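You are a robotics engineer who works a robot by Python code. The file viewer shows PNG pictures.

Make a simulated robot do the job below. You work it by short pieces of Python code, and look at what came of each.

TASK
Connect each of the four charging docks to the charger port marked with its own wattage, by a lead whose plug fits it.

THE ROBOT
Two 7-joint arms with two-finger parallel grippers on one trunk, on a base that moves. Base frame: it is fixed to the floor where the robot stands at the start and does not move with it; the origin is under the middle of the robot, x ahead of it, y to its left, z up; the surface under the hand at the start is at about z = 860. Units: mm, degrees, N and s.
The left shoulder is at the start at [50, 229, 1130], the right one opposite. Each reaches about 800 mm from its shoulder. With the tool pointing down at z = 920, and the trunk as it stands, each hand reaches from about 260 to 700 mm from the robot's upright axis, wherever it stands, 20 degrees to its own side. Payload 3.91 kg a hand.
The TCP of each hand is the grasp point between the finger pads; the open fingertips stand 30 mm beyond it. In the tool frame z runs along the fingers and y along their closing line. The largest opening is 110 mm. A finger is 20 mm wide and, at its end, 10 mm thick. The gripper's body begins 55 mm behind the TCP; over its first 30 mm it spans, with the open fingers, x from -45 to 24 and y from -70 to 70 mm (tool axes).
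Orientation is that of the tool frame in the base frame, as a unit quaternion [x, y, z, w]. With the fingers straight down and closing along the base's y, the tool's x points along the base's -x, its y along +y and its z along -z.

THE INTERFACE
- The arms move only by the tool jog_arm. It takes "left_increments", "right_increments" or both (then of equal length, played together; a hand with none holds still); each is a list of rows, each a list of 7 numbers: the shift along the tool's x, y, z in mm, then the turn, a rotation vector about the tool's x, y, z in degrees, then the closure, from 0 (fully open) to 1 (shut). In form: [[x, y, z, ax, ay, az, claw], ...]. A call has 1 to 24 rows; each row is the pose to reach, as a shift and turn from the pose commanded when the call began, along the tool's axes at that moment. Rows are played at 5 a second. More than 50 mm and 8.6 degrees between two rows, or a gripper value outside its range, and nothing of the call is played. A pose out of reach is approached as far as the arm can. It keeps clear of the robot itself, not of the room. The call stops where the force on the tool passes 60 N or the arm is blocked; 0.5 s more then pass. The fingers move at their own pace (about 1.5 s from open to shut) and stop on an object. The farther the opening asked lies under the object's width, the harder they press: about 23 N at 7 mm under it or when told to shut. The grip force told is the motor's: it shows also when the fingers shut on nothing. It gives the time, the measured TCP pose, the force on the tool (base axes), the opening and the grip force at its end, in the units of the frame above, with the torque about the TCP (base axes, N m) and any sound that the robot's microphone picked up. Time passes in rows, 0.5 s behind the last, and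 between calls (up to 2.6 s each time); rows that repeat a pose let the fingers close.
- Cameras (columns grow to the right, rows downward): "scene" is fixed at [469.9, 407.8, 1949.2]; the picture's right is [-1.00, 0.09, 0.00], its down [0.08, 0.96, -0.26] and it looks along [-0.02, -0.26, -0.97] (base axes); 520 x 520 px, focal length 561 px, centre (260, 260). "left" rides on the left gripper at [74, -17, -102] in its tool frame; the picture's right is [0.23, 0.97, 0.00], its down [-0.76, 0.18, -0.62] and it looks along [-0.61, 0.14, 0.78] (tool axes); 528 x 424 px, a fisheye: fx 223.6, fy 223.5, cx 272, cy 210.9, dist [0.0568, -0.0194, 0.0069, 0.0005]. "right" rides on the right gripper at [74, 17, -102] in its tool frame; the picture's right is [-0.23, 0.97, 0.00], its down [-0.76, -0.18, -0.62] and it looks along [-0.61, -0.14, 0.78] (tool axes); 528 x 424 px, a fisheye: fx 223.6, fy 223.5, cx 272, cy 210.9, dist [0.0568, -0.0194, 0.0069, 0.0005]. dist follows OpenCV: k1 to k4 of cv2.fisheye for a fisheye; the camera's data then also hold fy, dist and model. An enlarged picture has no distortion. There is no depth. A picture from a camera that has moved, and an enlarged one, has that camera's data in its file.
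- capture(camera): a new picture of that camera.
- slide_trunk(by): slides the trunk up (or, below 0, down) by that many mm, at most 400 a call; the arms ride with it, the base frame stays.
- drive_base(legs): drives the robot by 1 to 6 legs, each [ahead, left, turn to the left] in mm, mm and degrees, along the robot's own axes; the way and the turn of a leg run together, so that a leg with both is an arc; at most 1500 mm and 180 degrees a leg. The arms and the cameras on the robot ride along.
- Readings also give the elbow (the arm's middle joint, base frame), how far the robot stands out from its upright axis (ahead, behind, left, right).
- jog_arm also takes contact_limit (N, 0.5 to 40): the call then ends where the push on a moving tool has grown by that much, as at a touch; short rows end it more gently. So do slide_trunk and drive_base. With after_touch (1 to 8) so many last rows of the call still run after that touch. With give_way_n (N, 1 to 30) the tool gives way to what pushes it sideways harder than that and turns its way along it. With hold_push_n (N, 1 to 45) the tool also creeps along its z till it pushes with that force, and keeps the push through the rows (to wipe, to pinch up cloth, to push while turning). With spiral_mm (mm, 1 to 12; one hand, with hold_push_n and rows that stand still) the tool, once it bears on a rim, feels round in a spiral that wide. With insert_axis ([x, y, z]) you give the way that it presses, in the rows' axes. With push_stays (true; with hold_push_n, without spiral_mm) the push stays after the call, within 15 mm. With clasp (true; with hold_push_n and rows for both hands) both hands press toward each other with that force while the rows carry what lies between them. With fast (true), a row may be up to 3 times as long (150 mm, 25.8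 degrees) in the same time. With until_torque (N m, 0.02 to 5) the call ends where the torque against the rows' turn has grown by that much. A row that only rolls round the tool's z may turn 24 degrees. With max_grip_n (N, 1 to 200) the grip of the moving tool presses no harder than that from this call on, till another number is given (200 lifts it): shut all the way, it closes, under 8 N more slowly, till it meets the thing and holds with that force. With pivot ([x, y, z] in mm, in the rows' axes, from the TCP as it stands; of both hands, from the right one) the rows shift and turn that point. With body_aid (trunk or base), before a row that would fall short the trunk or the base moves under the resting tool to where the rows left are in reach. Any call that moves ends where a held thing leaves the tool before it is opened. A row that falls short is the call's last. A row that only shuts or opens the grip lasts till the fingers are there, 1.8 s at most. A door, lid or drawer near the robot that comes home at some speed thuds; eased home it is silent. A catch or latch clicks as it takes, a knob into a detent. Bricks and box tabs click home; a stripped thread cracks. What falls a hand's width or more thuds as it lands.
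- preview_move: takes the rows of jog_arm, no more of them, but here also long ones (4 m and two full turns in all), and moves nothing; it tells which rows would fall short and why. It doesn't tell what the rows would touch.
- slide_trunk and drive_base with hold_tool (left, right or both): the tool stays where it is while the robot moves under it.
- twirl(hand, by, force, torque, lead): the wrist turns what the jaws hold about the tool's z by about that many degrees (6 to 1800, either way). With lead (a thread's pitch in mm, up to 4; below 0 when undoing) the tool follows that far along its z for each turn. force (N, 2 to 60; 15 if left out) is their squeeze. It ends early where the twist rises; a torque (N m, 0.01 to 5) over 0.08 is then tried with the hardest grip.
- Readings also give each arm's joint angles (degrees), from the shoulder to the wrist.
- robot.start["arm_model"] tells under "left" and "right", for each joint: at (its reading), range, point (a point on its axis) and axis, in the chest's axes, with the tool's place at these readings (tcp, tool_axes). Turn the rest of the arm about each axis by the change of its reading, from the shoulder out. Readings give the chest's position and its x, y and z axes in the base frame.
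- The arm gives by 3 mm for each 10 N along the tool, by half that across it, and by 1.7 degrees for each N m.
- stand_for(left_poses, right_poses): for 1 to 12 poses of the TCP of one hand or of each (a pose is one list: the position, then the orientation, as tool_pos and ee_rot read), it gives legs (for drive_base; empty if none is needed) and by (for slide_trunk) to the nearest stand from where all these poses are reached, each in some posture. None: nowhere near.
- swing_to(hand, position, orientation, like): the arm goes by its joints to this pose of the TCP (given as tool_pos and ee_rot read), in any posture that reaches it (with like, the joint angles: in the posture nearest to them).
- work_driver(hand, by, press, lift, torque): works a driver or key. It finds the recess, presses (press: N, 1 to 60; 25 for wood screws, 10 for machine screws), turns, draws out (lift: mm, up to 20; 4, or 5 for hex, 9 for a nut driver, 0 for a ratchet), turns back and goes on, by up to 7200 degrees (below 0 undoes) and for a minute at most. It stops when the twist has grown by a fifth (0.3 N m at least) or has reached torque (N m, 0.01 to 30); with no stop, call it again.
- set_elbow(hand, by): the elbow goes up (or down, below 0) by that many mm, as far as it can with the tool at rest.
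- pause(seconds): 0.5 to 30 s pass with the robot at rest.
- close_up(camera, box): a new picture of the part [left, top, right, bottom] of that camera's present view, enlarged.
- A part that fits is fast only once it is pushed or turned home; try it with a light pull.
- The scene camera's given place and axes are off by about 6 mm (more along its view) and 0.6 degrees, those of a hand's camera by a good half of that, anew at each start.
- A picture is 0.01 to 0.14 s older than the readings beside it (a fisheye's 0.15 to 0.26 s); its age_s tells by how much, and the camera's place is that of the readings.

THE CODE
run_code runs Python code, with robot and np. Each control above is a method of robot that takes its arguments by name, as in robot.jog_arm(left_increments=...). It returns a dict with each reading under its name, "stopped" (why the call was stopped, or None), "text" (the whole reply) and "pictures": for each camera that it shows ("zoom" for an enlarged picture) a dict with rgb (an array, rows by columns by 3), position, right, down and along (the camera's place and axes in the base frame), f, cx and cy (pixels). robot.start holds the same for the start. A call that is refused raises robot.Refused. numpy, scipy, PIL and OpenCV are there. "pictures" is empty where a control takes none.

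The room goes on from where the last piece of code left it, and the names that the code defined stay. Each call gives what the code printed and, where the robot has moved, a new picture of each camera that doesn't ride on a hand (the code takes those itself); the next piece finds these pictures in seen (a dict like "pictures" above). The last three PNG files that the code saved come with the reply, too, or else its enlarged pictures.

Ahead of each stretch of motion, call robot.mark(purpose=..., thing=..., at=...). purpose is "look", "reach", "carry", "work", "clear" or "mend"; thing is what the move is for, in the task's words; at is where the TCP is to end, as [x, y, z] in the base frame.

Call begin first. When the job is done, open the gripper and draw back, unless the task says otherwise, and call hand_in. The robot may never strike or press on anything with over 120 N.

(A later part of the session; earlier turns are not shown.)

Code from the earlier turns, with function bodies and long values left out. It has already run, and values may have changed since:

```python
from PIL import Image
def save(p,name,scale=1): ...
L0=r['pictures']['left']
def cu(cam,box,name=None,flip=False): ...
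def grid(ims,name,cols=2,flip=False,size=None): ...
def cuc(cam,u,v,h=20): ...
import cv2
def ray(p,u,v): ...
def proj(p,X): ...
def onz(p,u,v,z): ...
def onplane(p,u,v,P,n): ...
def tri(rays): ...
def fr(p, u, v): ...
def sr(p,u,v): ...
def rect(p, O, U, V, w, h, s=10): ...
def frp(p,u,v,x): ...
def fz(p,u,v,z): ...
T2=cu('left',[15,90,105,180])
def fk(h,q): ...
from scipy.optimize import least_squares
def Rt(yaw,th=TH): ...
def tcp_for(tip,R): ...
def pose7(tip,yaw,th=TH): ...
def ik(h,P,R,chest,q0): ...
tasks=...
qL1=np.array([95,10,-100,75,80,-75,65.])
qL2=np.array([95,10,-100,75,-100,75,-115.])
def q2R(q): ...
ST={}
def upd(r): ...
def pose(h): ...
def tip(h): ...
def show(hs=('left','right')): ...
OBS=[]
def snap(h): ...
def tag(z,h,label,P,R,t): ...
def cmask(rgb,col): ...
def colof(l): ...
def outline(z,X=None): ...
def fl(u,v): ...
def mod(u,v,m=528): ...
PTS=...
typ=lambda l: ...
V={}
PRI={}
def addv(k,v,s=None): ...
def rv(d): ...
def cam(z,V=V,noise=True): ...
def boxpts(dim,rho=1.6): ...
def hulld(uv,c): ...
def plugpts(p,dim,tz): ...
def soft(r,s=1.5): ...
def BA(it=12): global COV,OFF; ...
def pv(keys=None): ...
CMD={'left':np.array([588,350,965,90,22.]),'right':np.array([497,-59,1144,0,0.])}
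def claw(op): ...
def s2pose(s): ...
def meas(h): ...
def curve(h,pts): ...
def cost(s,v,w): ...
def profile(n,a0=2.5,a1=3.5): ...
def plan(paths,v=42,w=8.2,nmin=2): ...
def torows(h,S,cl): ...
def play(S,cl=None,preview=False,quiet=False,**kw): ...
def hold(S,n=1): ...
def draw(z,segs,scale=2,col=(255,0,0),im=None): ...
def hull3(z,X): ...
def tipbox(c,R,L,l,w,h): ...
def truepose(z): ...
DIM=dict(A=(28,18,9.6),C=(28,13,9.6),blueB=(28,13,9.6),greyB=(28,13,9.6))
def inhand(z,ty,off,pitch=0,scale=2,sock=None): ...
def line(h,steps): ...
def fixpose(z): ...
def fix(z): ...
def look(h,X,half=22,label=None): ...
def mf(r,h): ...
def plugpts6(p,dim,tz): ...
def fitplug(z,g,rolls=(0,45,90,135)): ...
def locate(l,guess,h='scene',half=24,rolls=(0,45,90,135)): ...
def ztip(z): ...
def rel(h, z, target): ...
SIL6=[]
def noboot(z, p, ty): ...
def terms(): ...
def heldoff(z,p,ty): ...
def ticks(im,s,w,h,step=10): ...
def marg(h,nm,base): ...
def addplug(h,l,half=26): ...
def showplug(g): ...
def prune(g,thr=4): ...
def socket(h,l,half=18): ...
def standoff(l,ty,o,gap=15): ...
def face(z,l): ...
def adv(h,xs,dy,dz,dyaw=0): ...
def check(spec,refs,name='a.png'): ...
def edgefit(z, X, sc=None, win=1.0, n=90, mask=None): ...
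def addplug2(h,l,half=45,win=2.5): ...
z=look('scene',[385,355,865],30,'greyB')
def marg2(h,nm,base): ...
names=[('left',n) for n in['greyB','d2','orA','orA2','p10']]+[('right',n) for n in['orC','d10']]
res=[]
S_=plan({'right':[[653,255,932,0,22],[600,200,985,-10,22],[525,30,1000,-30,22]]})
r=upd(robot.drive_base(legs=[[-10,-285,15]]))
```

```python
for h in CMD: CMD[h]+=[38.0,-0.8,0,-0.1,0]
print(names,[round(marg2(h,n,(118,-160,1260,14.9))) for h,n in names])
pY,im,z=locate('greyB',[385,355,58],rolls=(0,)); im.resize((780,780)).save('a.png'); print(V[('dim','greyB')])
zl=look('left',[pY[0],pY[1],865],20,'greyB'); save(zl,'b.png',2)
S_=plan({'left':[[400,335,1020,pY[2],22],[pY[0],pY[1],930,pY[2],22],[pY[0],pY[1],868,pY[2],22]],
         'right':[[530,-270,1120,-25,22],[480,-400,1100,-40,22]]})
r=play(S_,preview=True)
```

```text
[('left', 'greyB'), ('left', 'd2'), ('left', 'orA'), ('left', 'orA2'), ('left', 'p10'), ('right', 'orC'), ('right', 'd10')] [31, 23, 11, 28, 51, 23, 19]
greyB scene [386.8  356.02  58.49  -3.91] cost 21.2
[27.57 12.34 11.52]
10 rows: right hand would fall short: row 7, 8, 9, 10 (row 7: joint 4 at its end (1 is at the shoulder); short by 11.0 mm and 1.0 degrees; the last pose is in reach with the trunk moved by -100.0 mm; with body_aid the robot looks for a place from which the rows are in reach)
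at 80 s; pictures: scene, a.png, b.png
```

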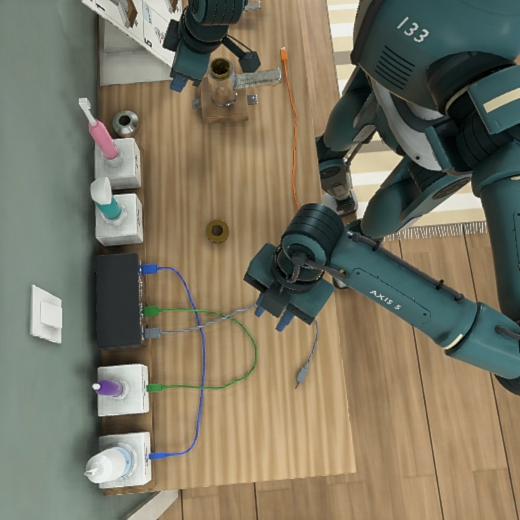

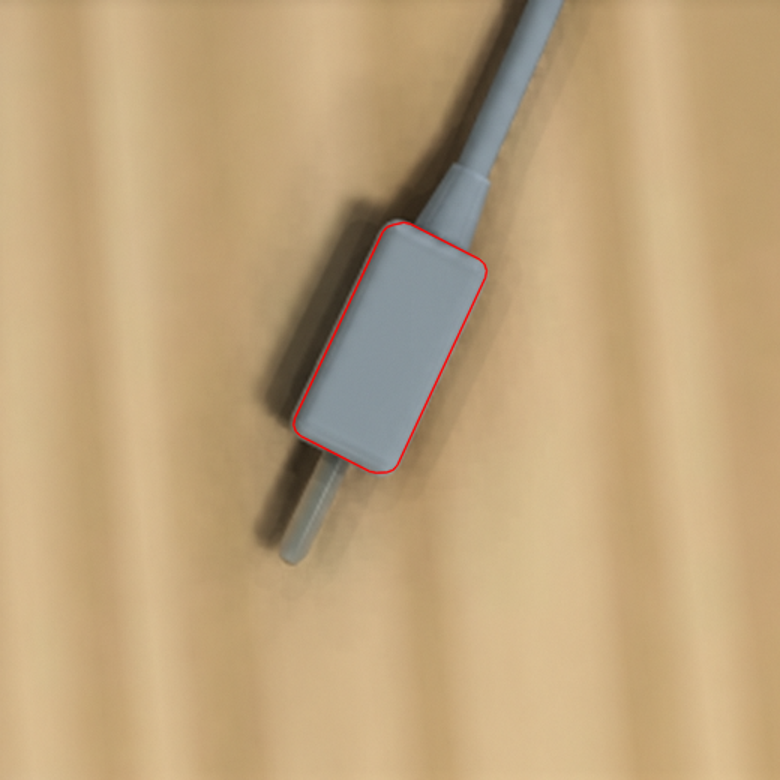

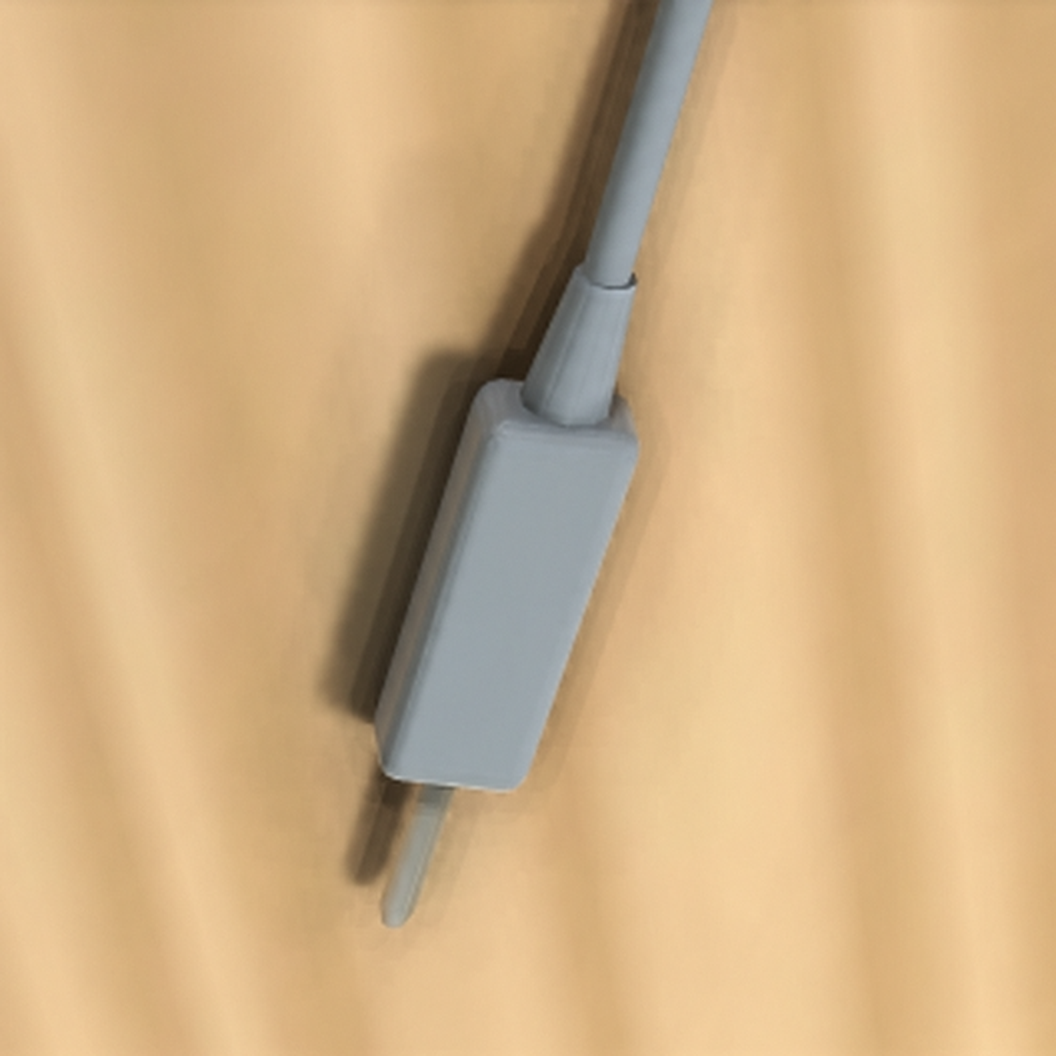

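```python
PRI[('dim','greyB')]=(np.array([27.8,13.1,9.8]),np.array([.1,.15,.15])); V[('dim','greyB')]=np.array([27.8,13.1,9.8])
S_=plan({'left':[[400,335,1020,pY[2],22],[pY[0],pY[1],930,pY[2],22],[pY[0],pY[1],867.5,pY[2],22]],
         'right':[[555,-240,1120,-22,22],[545,-340,1105,-30,22]]})
r=play(S_,preview=True)
if 'every row' in r['text']:
    robot.mark(purpose='reach',thing='grey lead, pin plug',at=[381,346,893])
    r=play(S_,{'left':claw(30)})
```

```text
10 rows: every row is in reach
["left joints allow a turn about the tool's z of: [280.0, -70.0]", "right joints allow a turn about the tool's z of: [230.0, -100.0]"]
t 82.7 stopped: None
left tip [388.19 354.95 867.72] yaw 58.4 th 21.7 roll 0.0 F [-0.4, 0.7, -1.1] T [0.01, 0.01, -0.01] open 30.1 grip 0.0 q [  81   77 -118  113   46  -59  100]
right tip [ 545.36 -342.21 1105.41] yaw -29.9 th 22.1 roll 0.3 F [0.8, -0.4, -0.4] T [-0.03, -0.01, 0.01] open 32.8 grip 0.0 q [ 123   64 -114  137  -97   93  -65]
   meas-cmd [ 1.4  -1.07  0.22 -0.08 -0.31]
   meas-cmd [ 0.36 -2.21  0.41  0.06  0.12]
at 83 s; pictures: scene
```

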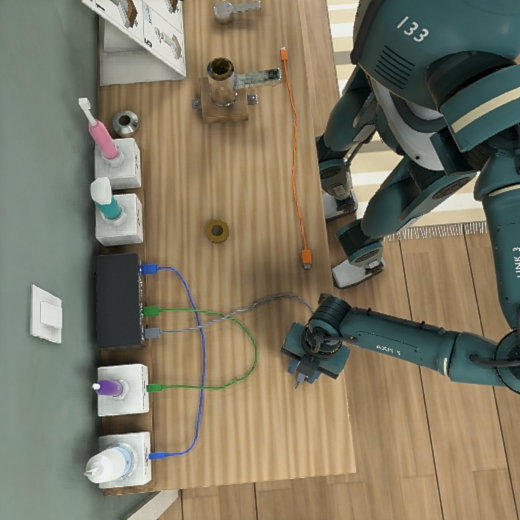

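```python
def addplug6(z,key,ty,win=2.5):
    dm=V[('dim',ty)]; tz=V['tz'][0]; q=V[key].copy(); c=cam(z)
    for w in [win,win/2,0.7]:
        z['c']=edgefit(z,plugpts6(q,dm,tz),win=w); noboot(z,q,ty)
        s=least_squares(lambda d:soft(hulld(proj(c,plugpts6(q+np.r_[d-1,0],dm,tz)),z['c'])/1.5),np.ones(3),diff_step=1e-2); q=q+np.r_[s.x-1,0]
    SIL6.append((z,key,ty)); return z
def show6(g,key,ty,sc=1):
    im=draw(g,[hull3(g,plugpts6(V[key],V[('dim',ty)],V['tz'][0]))],sc)
    for p in g['c']: cv2.circle(im,(int(p[0]*sc),int(p[1]*sc)),1,(255,255,0),-1)
    return Image.fromarray(im)
kY=('pl6','greyB2'); addv(kY,[pY[0],pY[1],pY[2],0],[5,5,3,.5])
addplug6(z,kY,'greyB',1.2); addplug6(zl,kY,'greyB',2.5)
zL=addplug6(look('left',[pY[0],pY[1],865],45,'greyB'),kY,'greyB',3.5)
im=socket('left','p10',12)
BA(8); pv([kY,('dim','greyB'),'tz']); oL=heldoff(zL,V[kY],'greyB'); print(ztip(zL),oL,CMD['left'])
show6(zL,kY,'greyB',2).save('a.png'); grid([show6(z,kY,'greyB'),show6(zl,kY,'greyB'),im],'b.png',3)
```

```text
left p10 no view
cost 388.2469559658157 step 0.11845734513615568
('pl6', 'greyB2') [386.64 356.    58.31  -0.26] +- [0.26 0.28 0.39 0.48]
('dim', 'greyB') [27.78 13.18  9.78] +- [0.09 0.09 0.14]
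tz [859.59] +- [0.41]
[388.34 355.7  868.27  58.46  21.8 ] [-0.62  1.6  -3.76] [386.8  356.02 867.5   58.49  22.  ]
at 83 s; pictures: a.png, b.png
```

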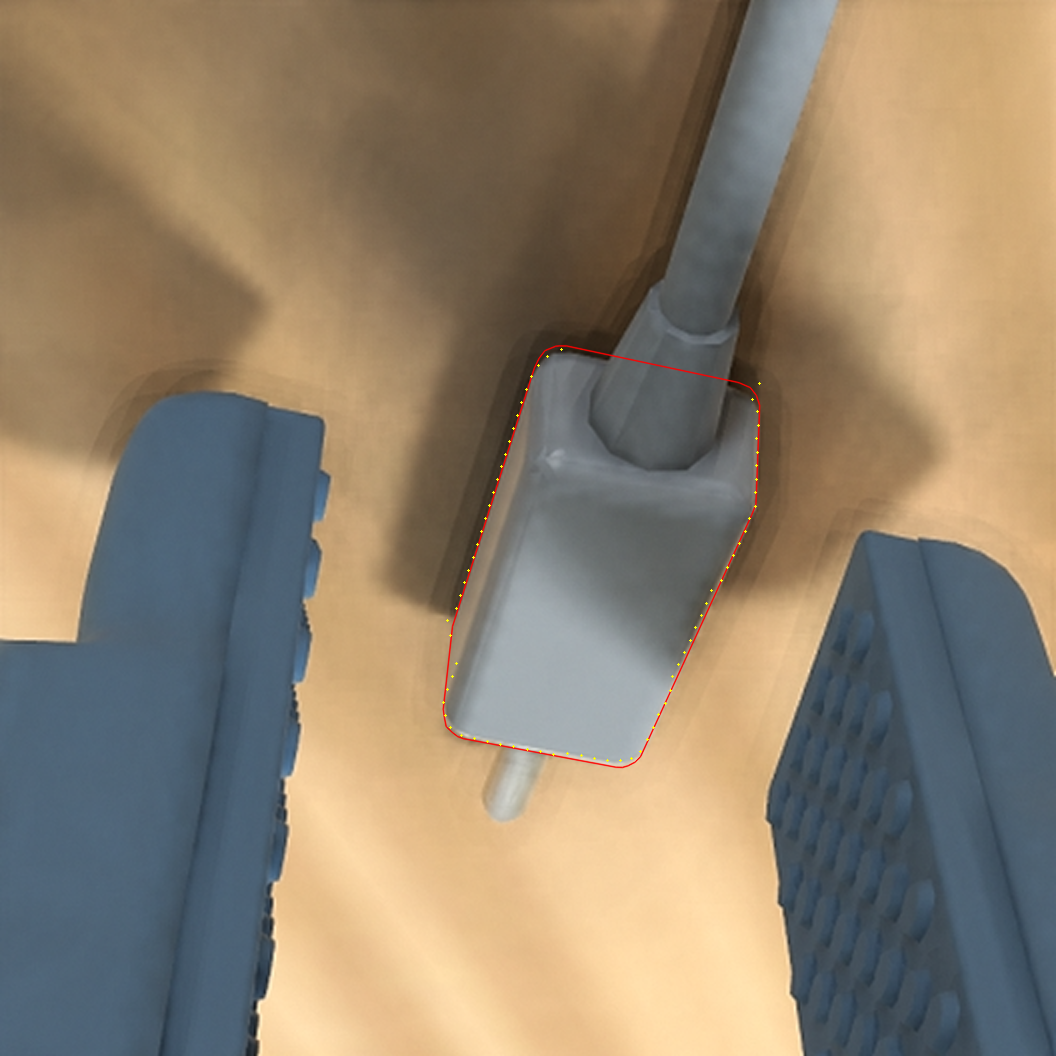

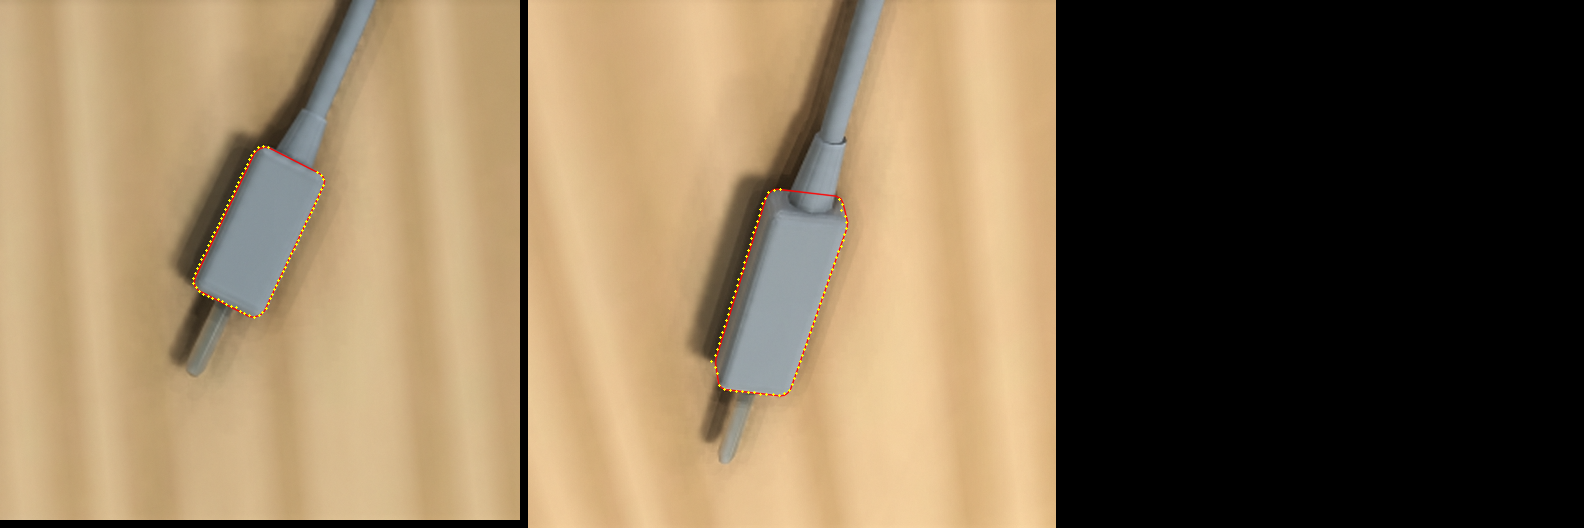

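```python
tL=CMD['left']+[-1.6,0.3,-3.0,0,0.2]
robot.mark(purpose='reach',thing='grey lead, pin plug',at=[381,346,893])
r=play({'left':np.array([tL,tL])},{'left':[claw(27),1]})
```

```text
["left joints allow a turn about the tool's z of: [280.0, -70.0]"]
t 83.4 stopped: None
left tip [387.   353.5  865.23] yaw 58.4 th 22.2 roll 0.1 F [0.3, -0.2, 0.5] T [-0.01, -0.01, 0.01] open 12.4 grip 23.0 q [  81   76 -118  113   45  -59  100]
   meas-cmd [ 1.8  -2.81  0.73 -0.07  0.04]
at 83 s; pictures: scene
```

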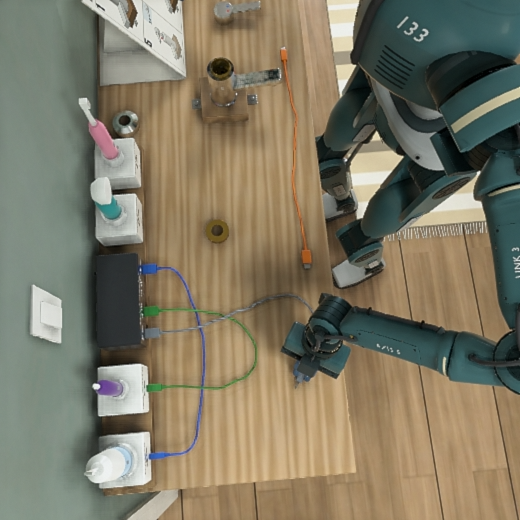

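```python
DIM['greyB']=(27.8,13.1,9.8)
zL=look('left',tip('left'),45); print(ztip(zL))
OL=[-0.1,-0.1,-0.7]
inhand(zL,'greyB',OL)[0].save('a.png')
S_=plan({'left':[[392,352,930,56,22],[470,290,1060,25,22],[545,130,1075,0,22],[580,-10,1000,0,22],[605,-45,930,0,22]]})
r=play(S_,preview=True); print(S_['left'])
save(robot.capture(camera='left')['pictures']['left'],'b.png',2)
```

```text
[387.09 354.01 865.39  58.43  22.28]
18 rows: every row is in reach
[[ 386.45  355.47  874.31   58.02   22.17]
 [ 391.69  351.55  899.33   56.01   22.11]
 [ 403.74  341.57  934.9    51.32   22.05]
 [ 419.93  326.78  968.7    45.02   22.02]
 [ 438.7   307.69  999.17   37.78   22.  ]
 [ 458.96  284.05 1025.47   30.09   22.  ]
 [ 479.47  255.23 1045.91   22.56   22.  ]
 [ 498.98  221.67 1058.49   15.8    22.  ]
 [ 516.53  185.25 1062.63   10.3    22.  ]
 [ 531.76  147.96 1059.45    6.24   22.  ]
 [ 544.86  111.01 1050.75    3.49   22.  ]
 [ 556.48   75.1  1037.65    1.78   22.  ]
 [ 567.44   41.04 1020.17    0.77   22.  ]
 [ 578.32    9.83  998.14    0.25   22.  ]
 [ 589.2   -16.7   972.28    0.05   22.  ]
 [ 597.71  -33.48  950.05    0.     22.  ]
 [ 603.04  -42.16  935.46    0.     22.  ]
 [ 605.    -45.    930.      0.     22.  ]]
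at 83 s; pictures: scene, a.png, b.png
```

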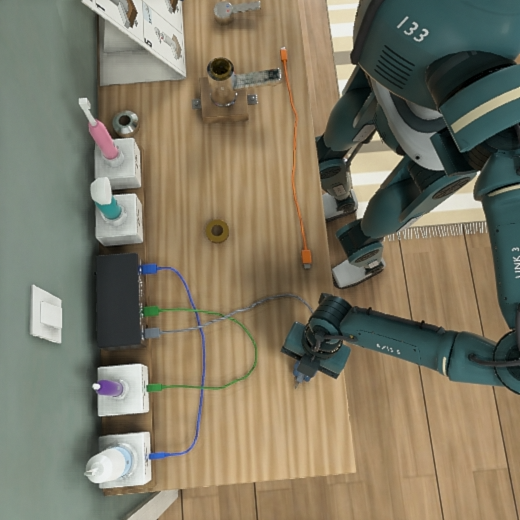

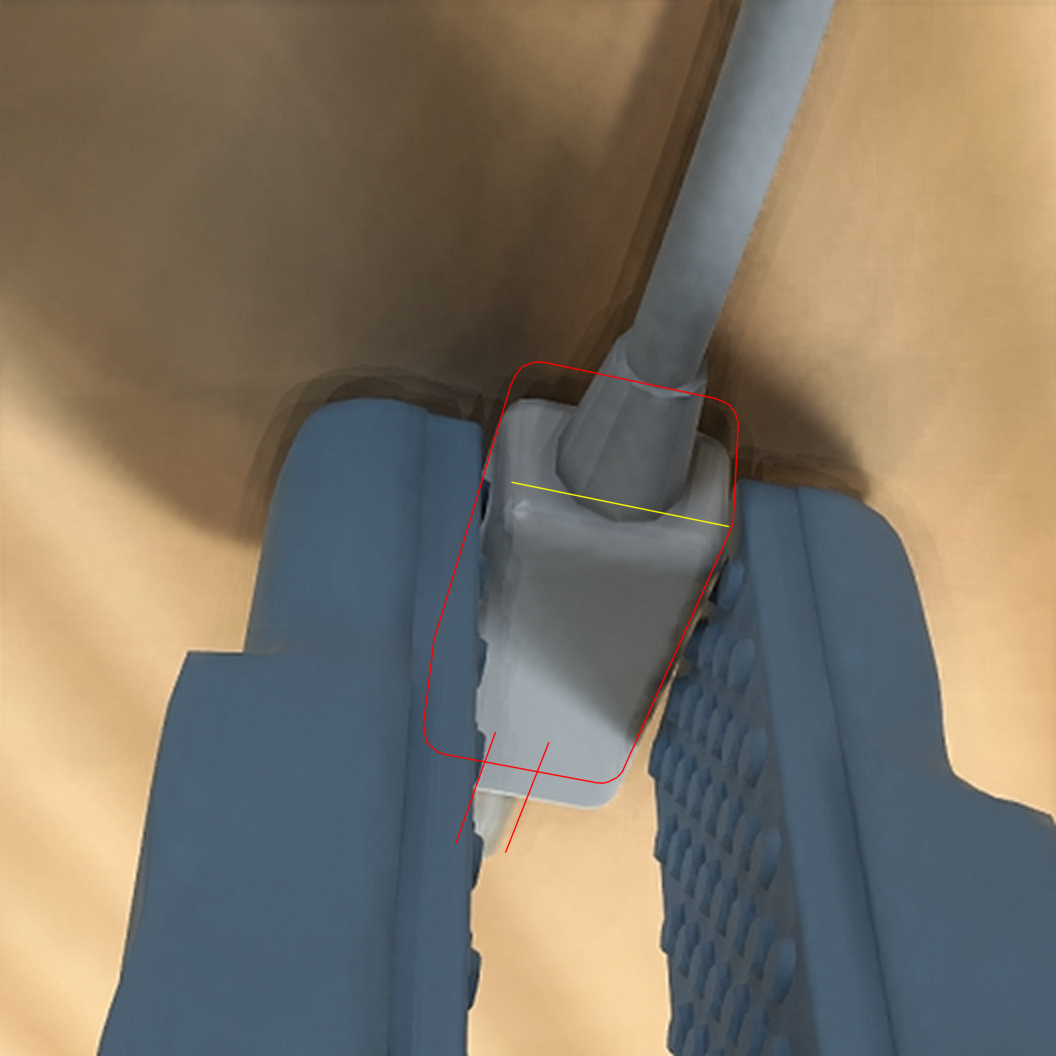

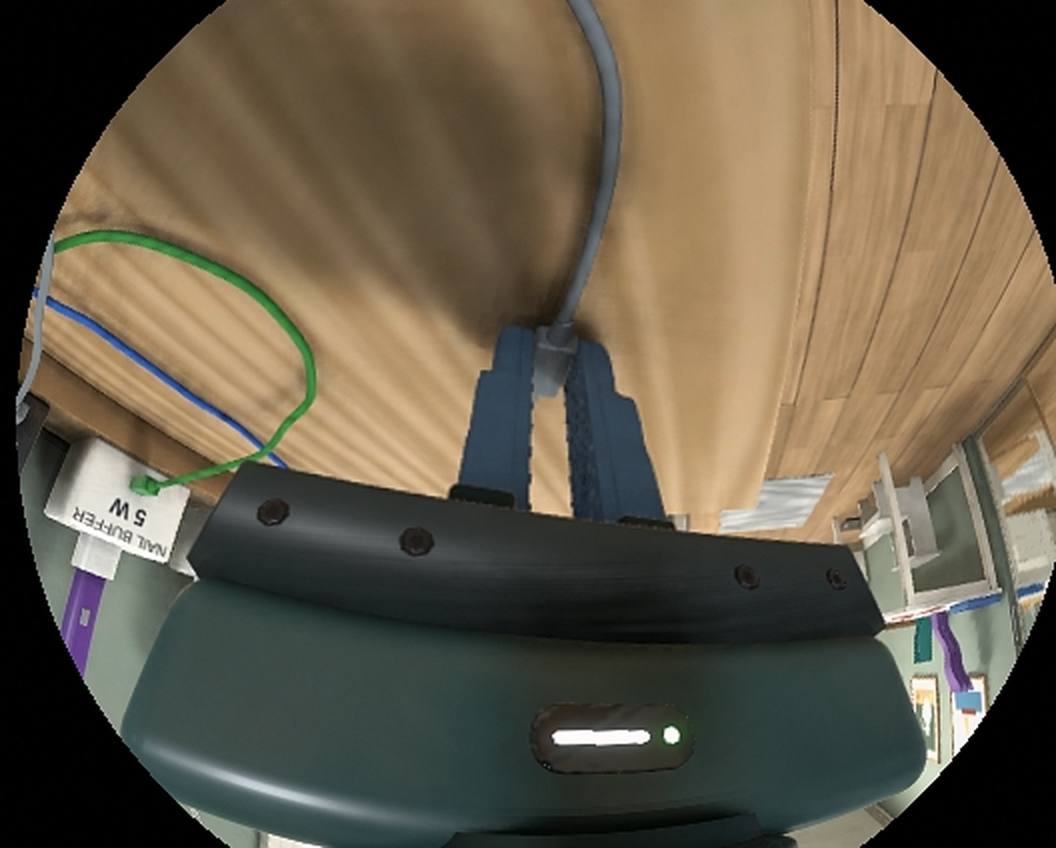

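```python
zs=look('scene',[388,358,866],22,None)
u=rv([0,0,58.4]); ctr=np.array([V[kY][0],V[kY][1],868.5])
im=ticks(rect(cam(zs),ctr,-u[:,1],-u[:,0],50,60,18),18,50,60,step=5); im.save('a.png')
ticks(rect(cam(z),ctr,-u[:,1],-u[:,0],50,60,18),18,50,60,step=5).save('b.png')
```

```text
at 83 s; pictures: a.png, b.png
```

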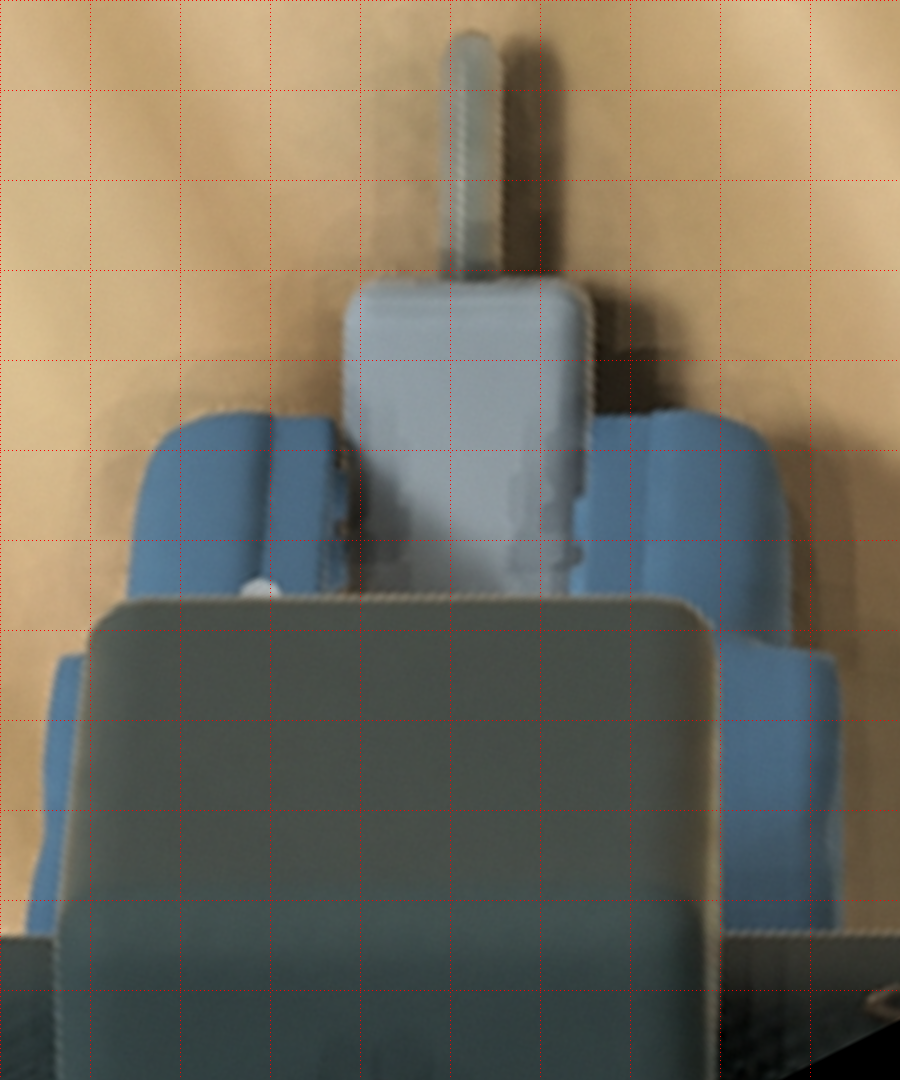

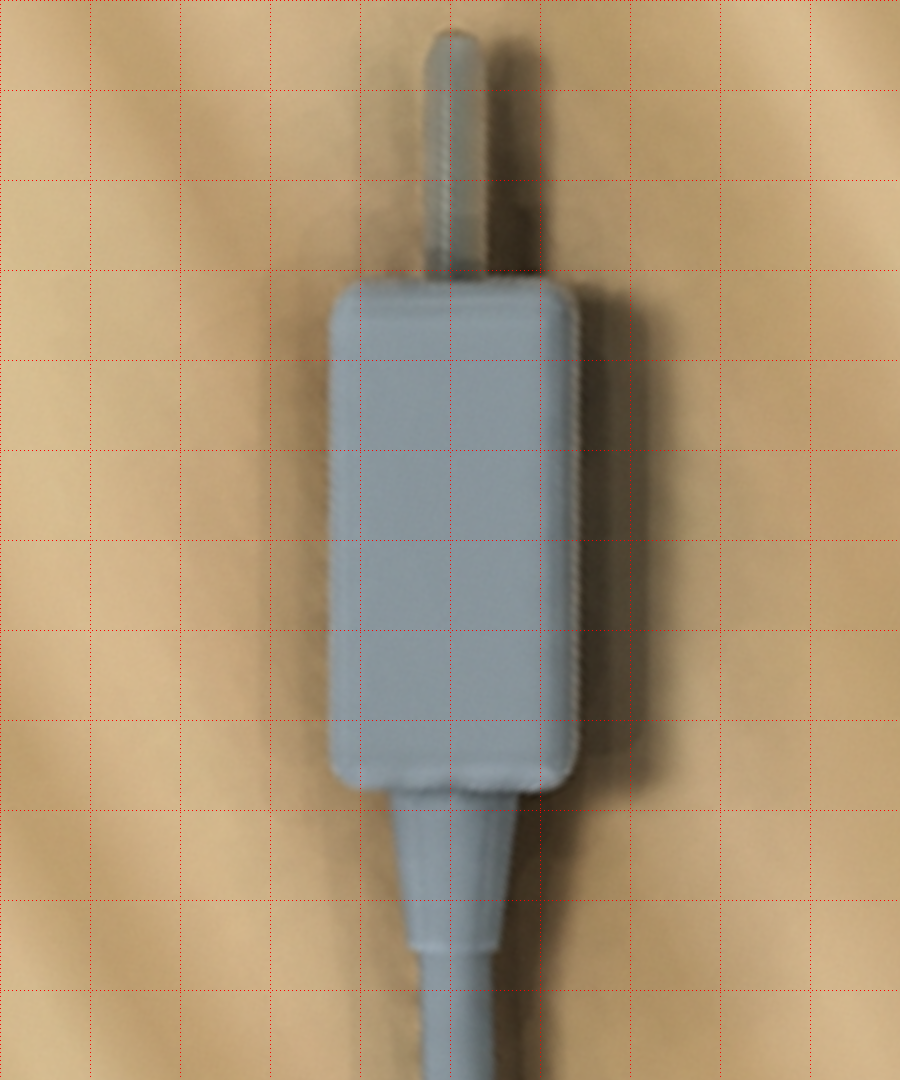

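```python
OL=[2.1,-0.1,-0.25]
inhand(zL,'greyB',OL)[0].save('a.png')
robot.mark(purpose='carry',thing='grey lead, pin plug to the 2 W dock',at=[630,-93,930])
r=play(S_)
```

```text
["left joints allow a turn about the tool's z of: [250.0, -150.0]"]
t 87.5 stopped: None
left tip [606.49 -45.6  929.27] yaw 0.5 th 21.9 roll 0.0 F [0.0, 0.7, -0.8] T [0.0, 0.0, -0.01] open 12.4 grip 23.1 q [  84   14 -106   92   61  -65   74]
   meas-cmd [ 1.49 -0.6  -0.73  0.47 -0.1 ]
at 87 s; pictures: scene, a.png
```

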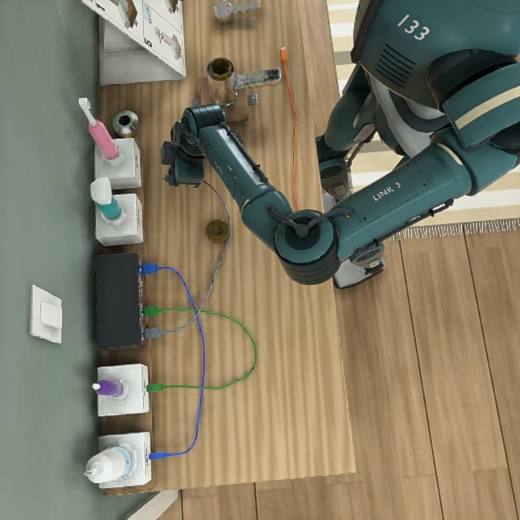

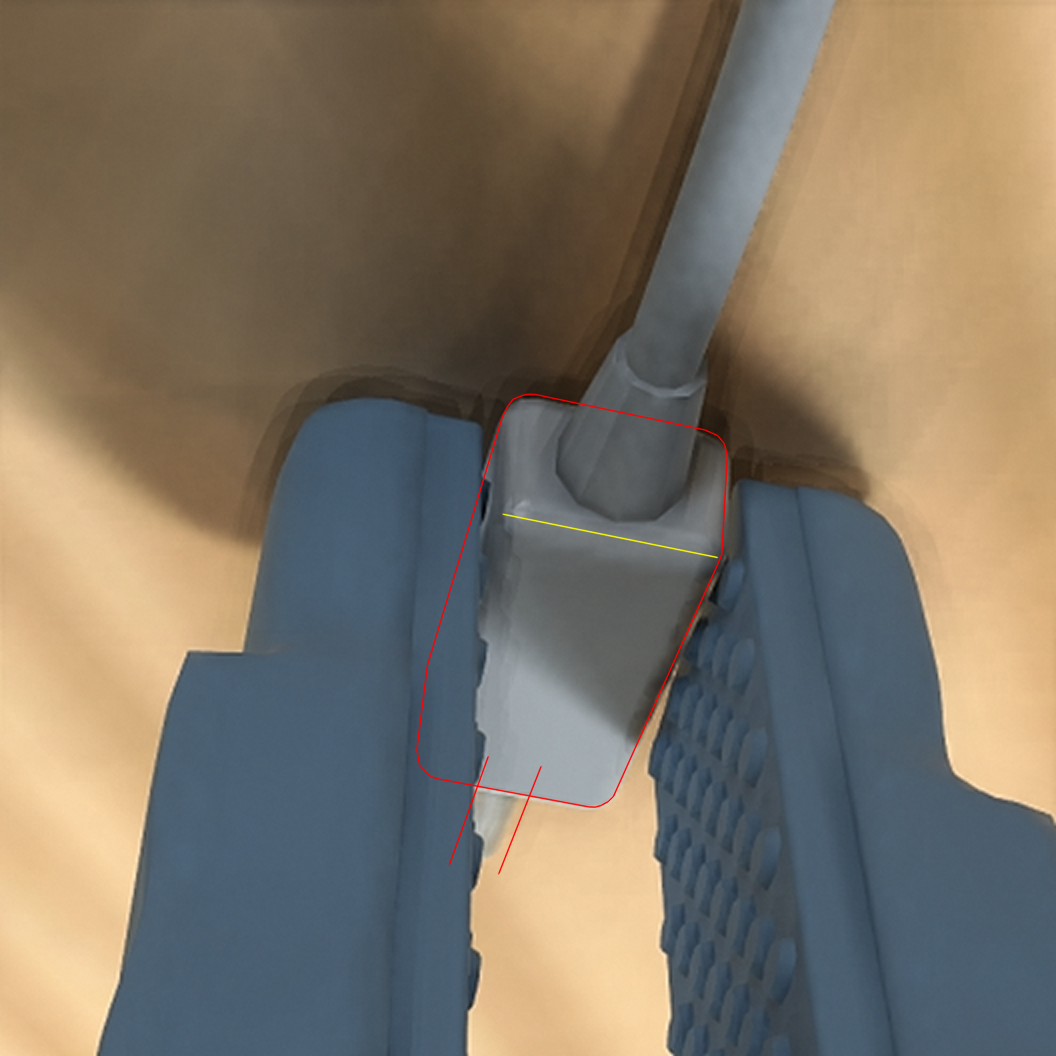

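```python
ims=[socket('left',l) for l in ['d2','d10','p10']]; zc=OBS[-1]; BA(6); print(ztip(zc),CMD['left'])
save(robot.capture(camera='left')['pictures']['left'],'a.png',2)
save(cu('scene',[90,130,320,360]),'b.png',2)
```

```text
left d2 [679.13 -92.87 902.34] off [0.   0.24 0.01] size 4.8 4.6
left d10 [679.2   27.36 902.28] off [ 0.    0.6  -0.08] size 9.8 3.75
left p10 [679.38 171.89 902.11] off [ 0.    1.28 -0.23] size 14.65 6.95
cost 391.0629932910312 step 0.016996325390183194
[606.75 -46.33 929.44   0.33  21.95] [605. -45. 930.   0.  22.]
at 87 s; pictures: a.png, b.png
```

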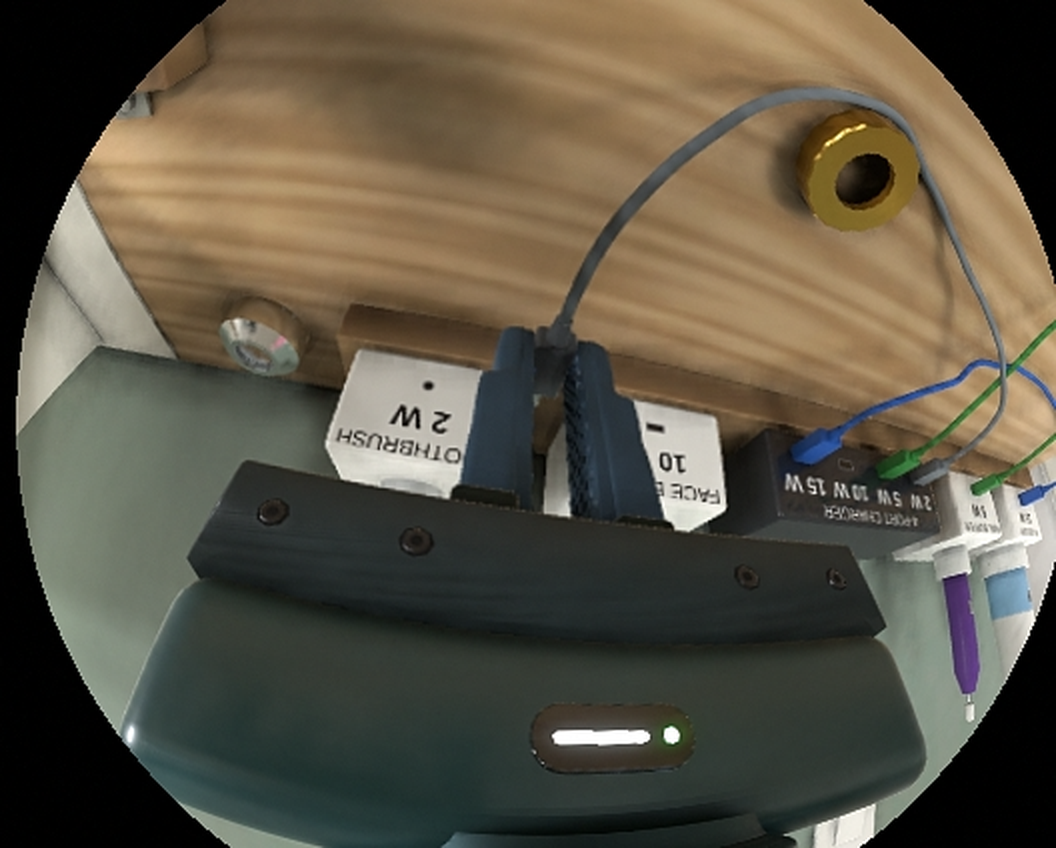

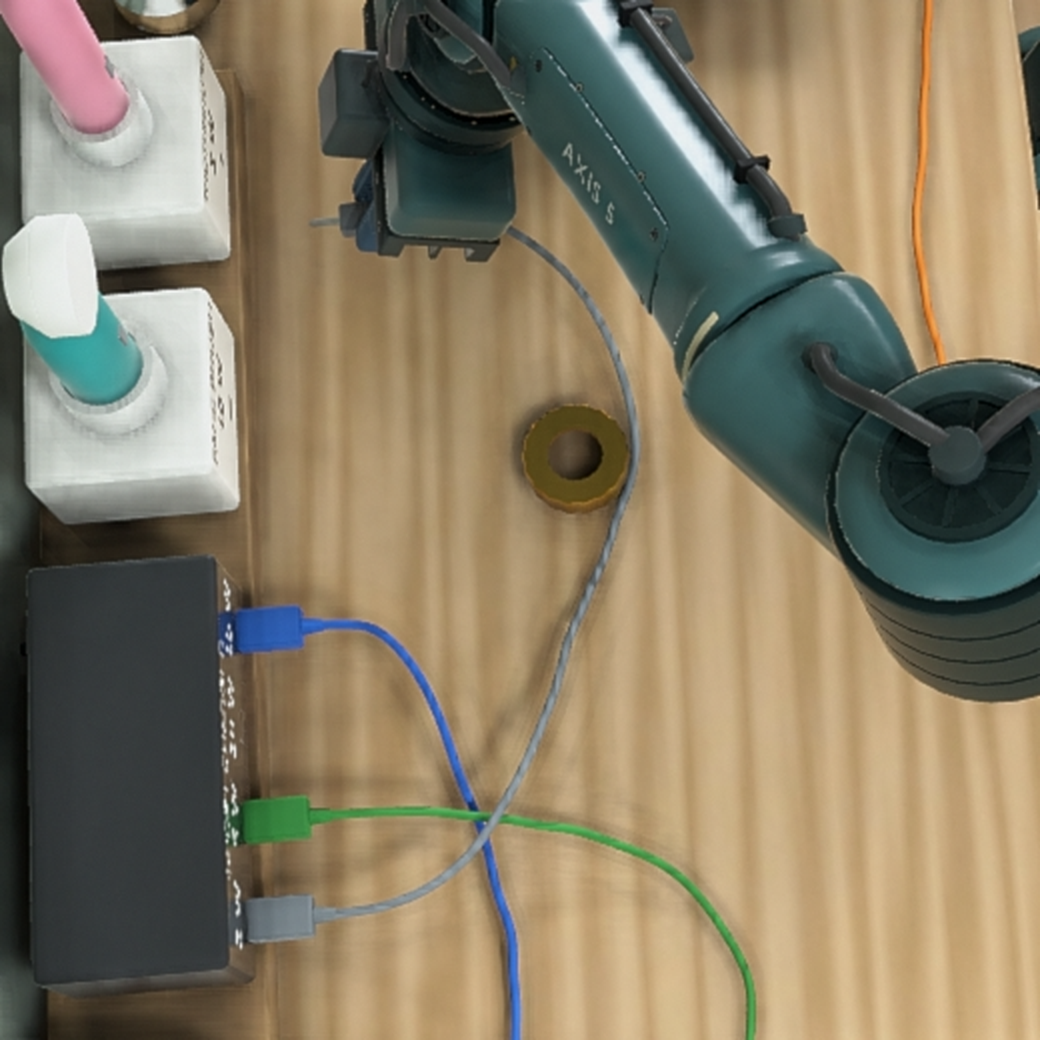

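```python
S_=plan({'left':[[598,-45,1000,0,22],[600,-65,1055,0,22],[630,-104,1035,0,22],[632,-104,945,0,22]]},v=30)
r=play(S_,preview=True); print(S_['left'])
if 'every row' in r['text']:
    robot.mark(purpose='mend',thing='grey lead, lifted over the brass ring',at=[621,-104,973])
    r=play(S_)
```

```text
12 rows: every row is in reach
[[ 604.33  -45.02  936.77    0.     22.  ]
 [ 602.69  -45.34  954.37    0.     22.  ]
 [ 600.57  -46.72  980.69    0.     22.  ]
 [ 599.1   -49.98 1007.65    0.     22.  ]
 [ 599.45  -57.58 1033.66    0.     22.  ]
 [ 609.09  -76.39 1047.58    0.     22.  ]
 [ 622.27  -93.75 1033.45    0.     22.  ]
 [ 627.85 -100.37 1007.77    0.     22.  ]
 [ 630.43 -103.01  981.56    0.     22.  ]
 [ 631.49 -103.82  961.63    0.     22.  ]
 [ 631.89 -103.99  949.43    0.     22.  ]
 [ 632.   -104.    945.      0.     22.  ]]
["left joints allow a turn about the tool's z of: [250.0, -150.0]"]
t 90.3 stopped: None
left tip [ 633.81 -105.7   946.21] yaw -0.0 th 22.1 roll 0.0 F [0.0, 1.5, 0.8] T [-0.01, 0.0, 0.0] open 12.4 grip 23.2 q [  84    2 -104   80   65  -67   71]
   meas-cmd [ 1.81 -1.7   1.21 -0.    0.15]
at 90 s; pictures: scene
```

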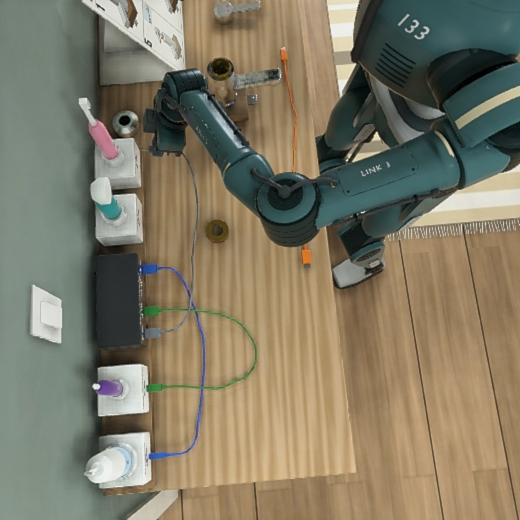

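```python
save(robot.capture(camera='left')['pictures']['left'],'a.png',2)
save(cu('scene',[90,130,320,360]),'b.png',2)
```

```text
at 90 s; pictures: a.png, b.png
```

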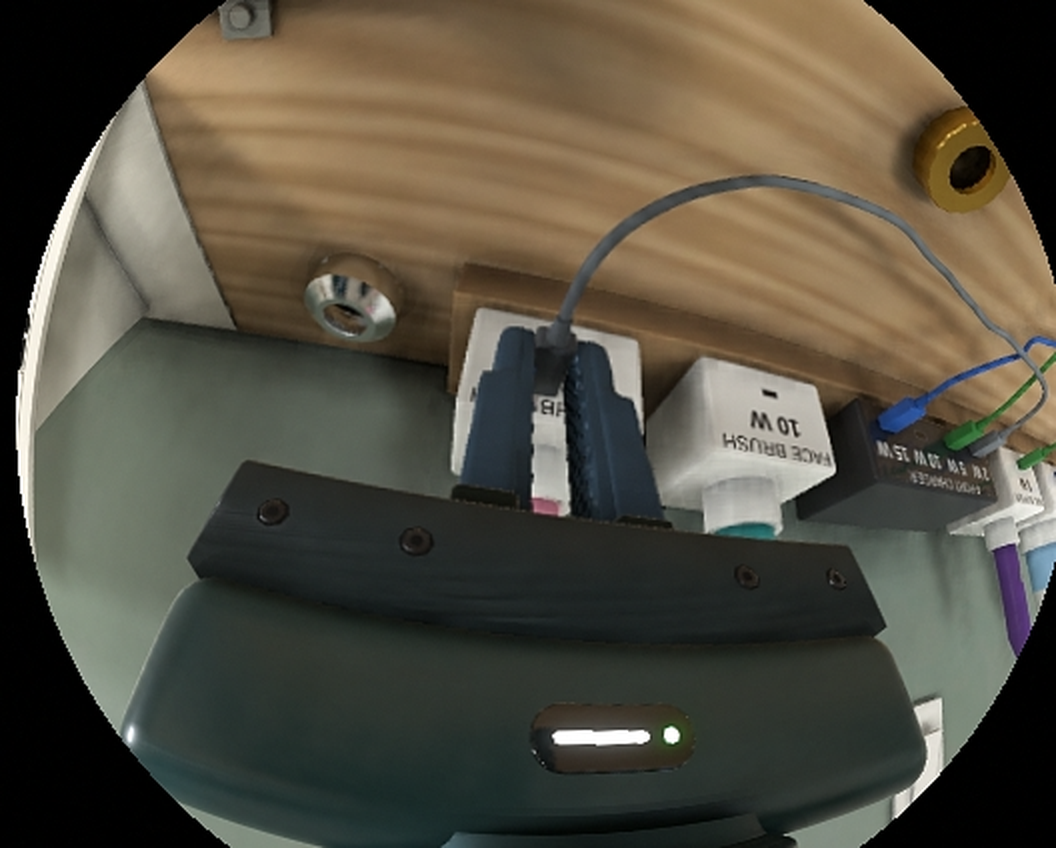

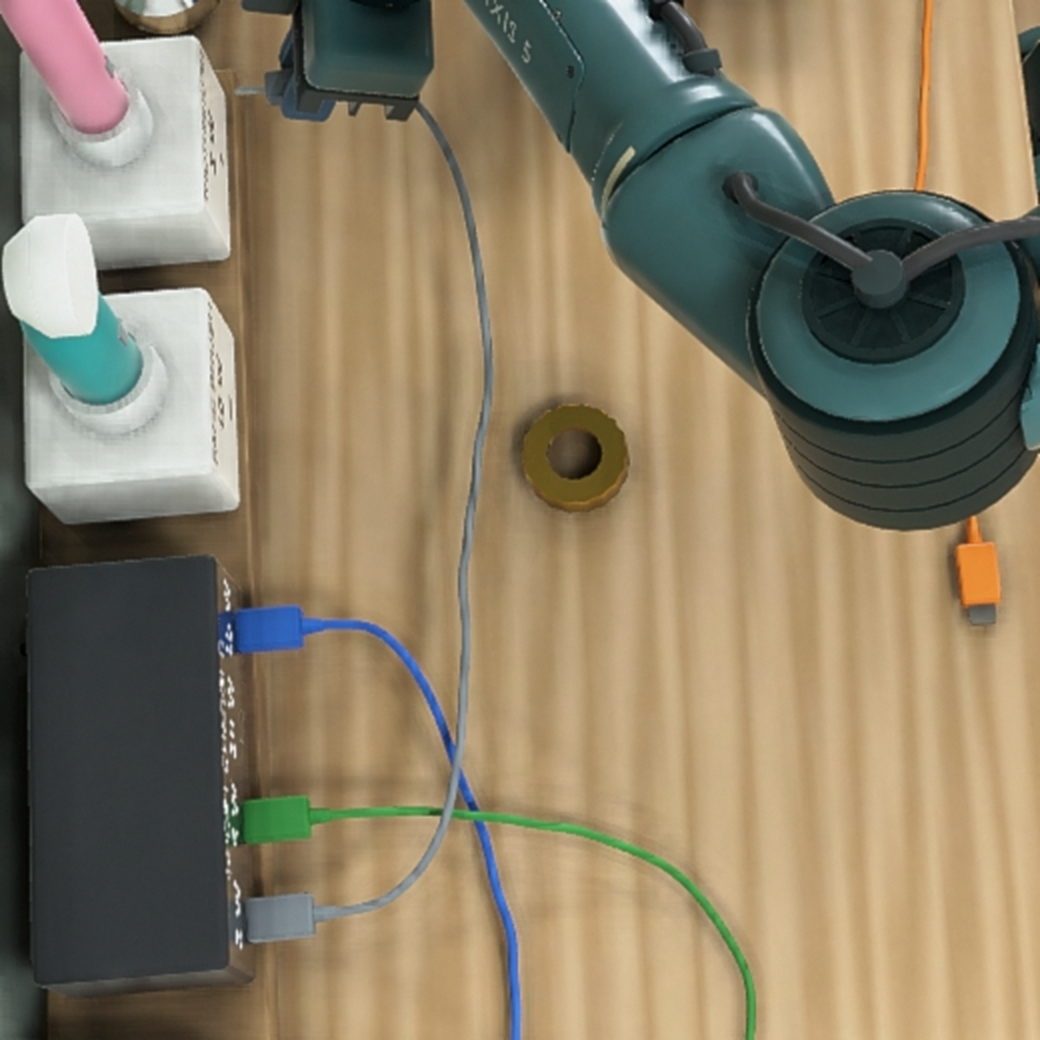

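```python
ims=[socket('left',l) for l in ['d10','p10']]; zc=OBS[-1]; BA(5); print(ztip(zc),CMD['left'])
so=np.array(standoff('d2','greyB',OL,gap=5))-[1.6,-1.2,-0.2,0.15,0]; print(so)
S_=plan({'left':[[630,so[1],908,so[3],22],so+[-11,0,0,0,0],so+[-6,0,0,0,0]]},v=18)
S_={'left':np.vstack([S_['left'],so+[-2.5,0,0,0,0],so])}
robot.mark(purpose='carry',thing='grey lead, pin plug to the 2 W dock',at=[633,-93,930])
r=play(S_); grid(ims,'a.png',2,size=200)
```

```text
left d10 [679.16  26.37 900.83] off [ 0.   -0.41 -1.53] size 9.8 3.75
left p10 [679.34 170.55 900.43] off [ 0.   -0.07 -1.9 ] size 14.65 7.0
cost 397.5793632470371 step 0.03065941831316796
[ 634.35 -104.83  946.59   -0.08   22.16] [ 632. -104.  945.    0.   22.]
[642.48 -91.93 902.68  -0.15  22.  ]
["left joints allow a turn about the tool's z of: [240.0, -150.0]"]
t 92.2 stopped: None
left tip [645.21 -93.8  904.41] yaw -0.0 th 22.1 roll 0.0 F [0.7, 0.0, 0.6] T [-0.01, -0.02, 0.03] open 12.4 grip 22.8 q [  80    2 -106   75   63  -62   69]
   meas-cmd [ 2.73 -1.87  1.74  0.15  0.15]
at 92 s; pictures: scene, a.png
```

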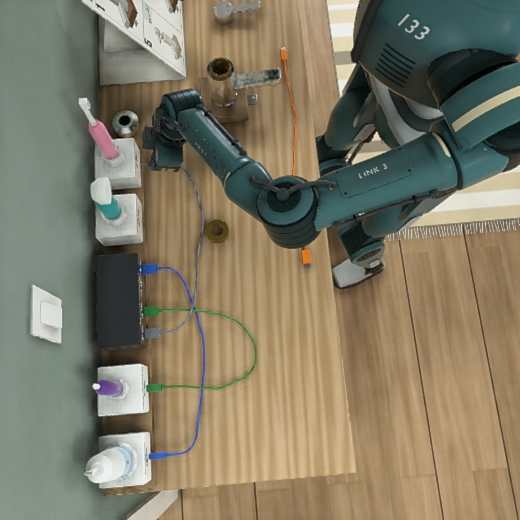

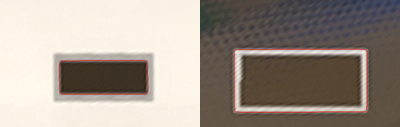

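```python
D=check({'left':('greyB',OL,'d2')},{'left':['d10','p10']})
zL=OBS[-1]; zw=look('left',V[('so','d2')]+[0,0,8],85,None)
zo=[z for z,l,uv in PTS if l=='d2' and z['hand']=='left'][-1]
grid([ticks(rect(cam(z),V[('so','d2')]+[0,0,10],[0,-1,0],[0,0,-1],44,40,20),20,44,40,step=5) for z in [zw,zo]],'b.png')
save(look('scene',V[('so','d2')]-[10,0,0],16),'c.png',2)
```

```text
left d10 [679.18  24.23 903.95] off [ 0.   -2.45  1.7 ] size 9.6 3.7
left p10 hidden
cost 413.56620420594976 step 0.02708758090548669
left [643.81 -92.71 903.23   0.01  22.1 ] cmd [642.48 -91.93 902.68  -0.15  22.  ]
socket - plug tip [ 5.45 -0.53 -0.78]
at 92 s; pictures: a.png, b.png, c.png
```

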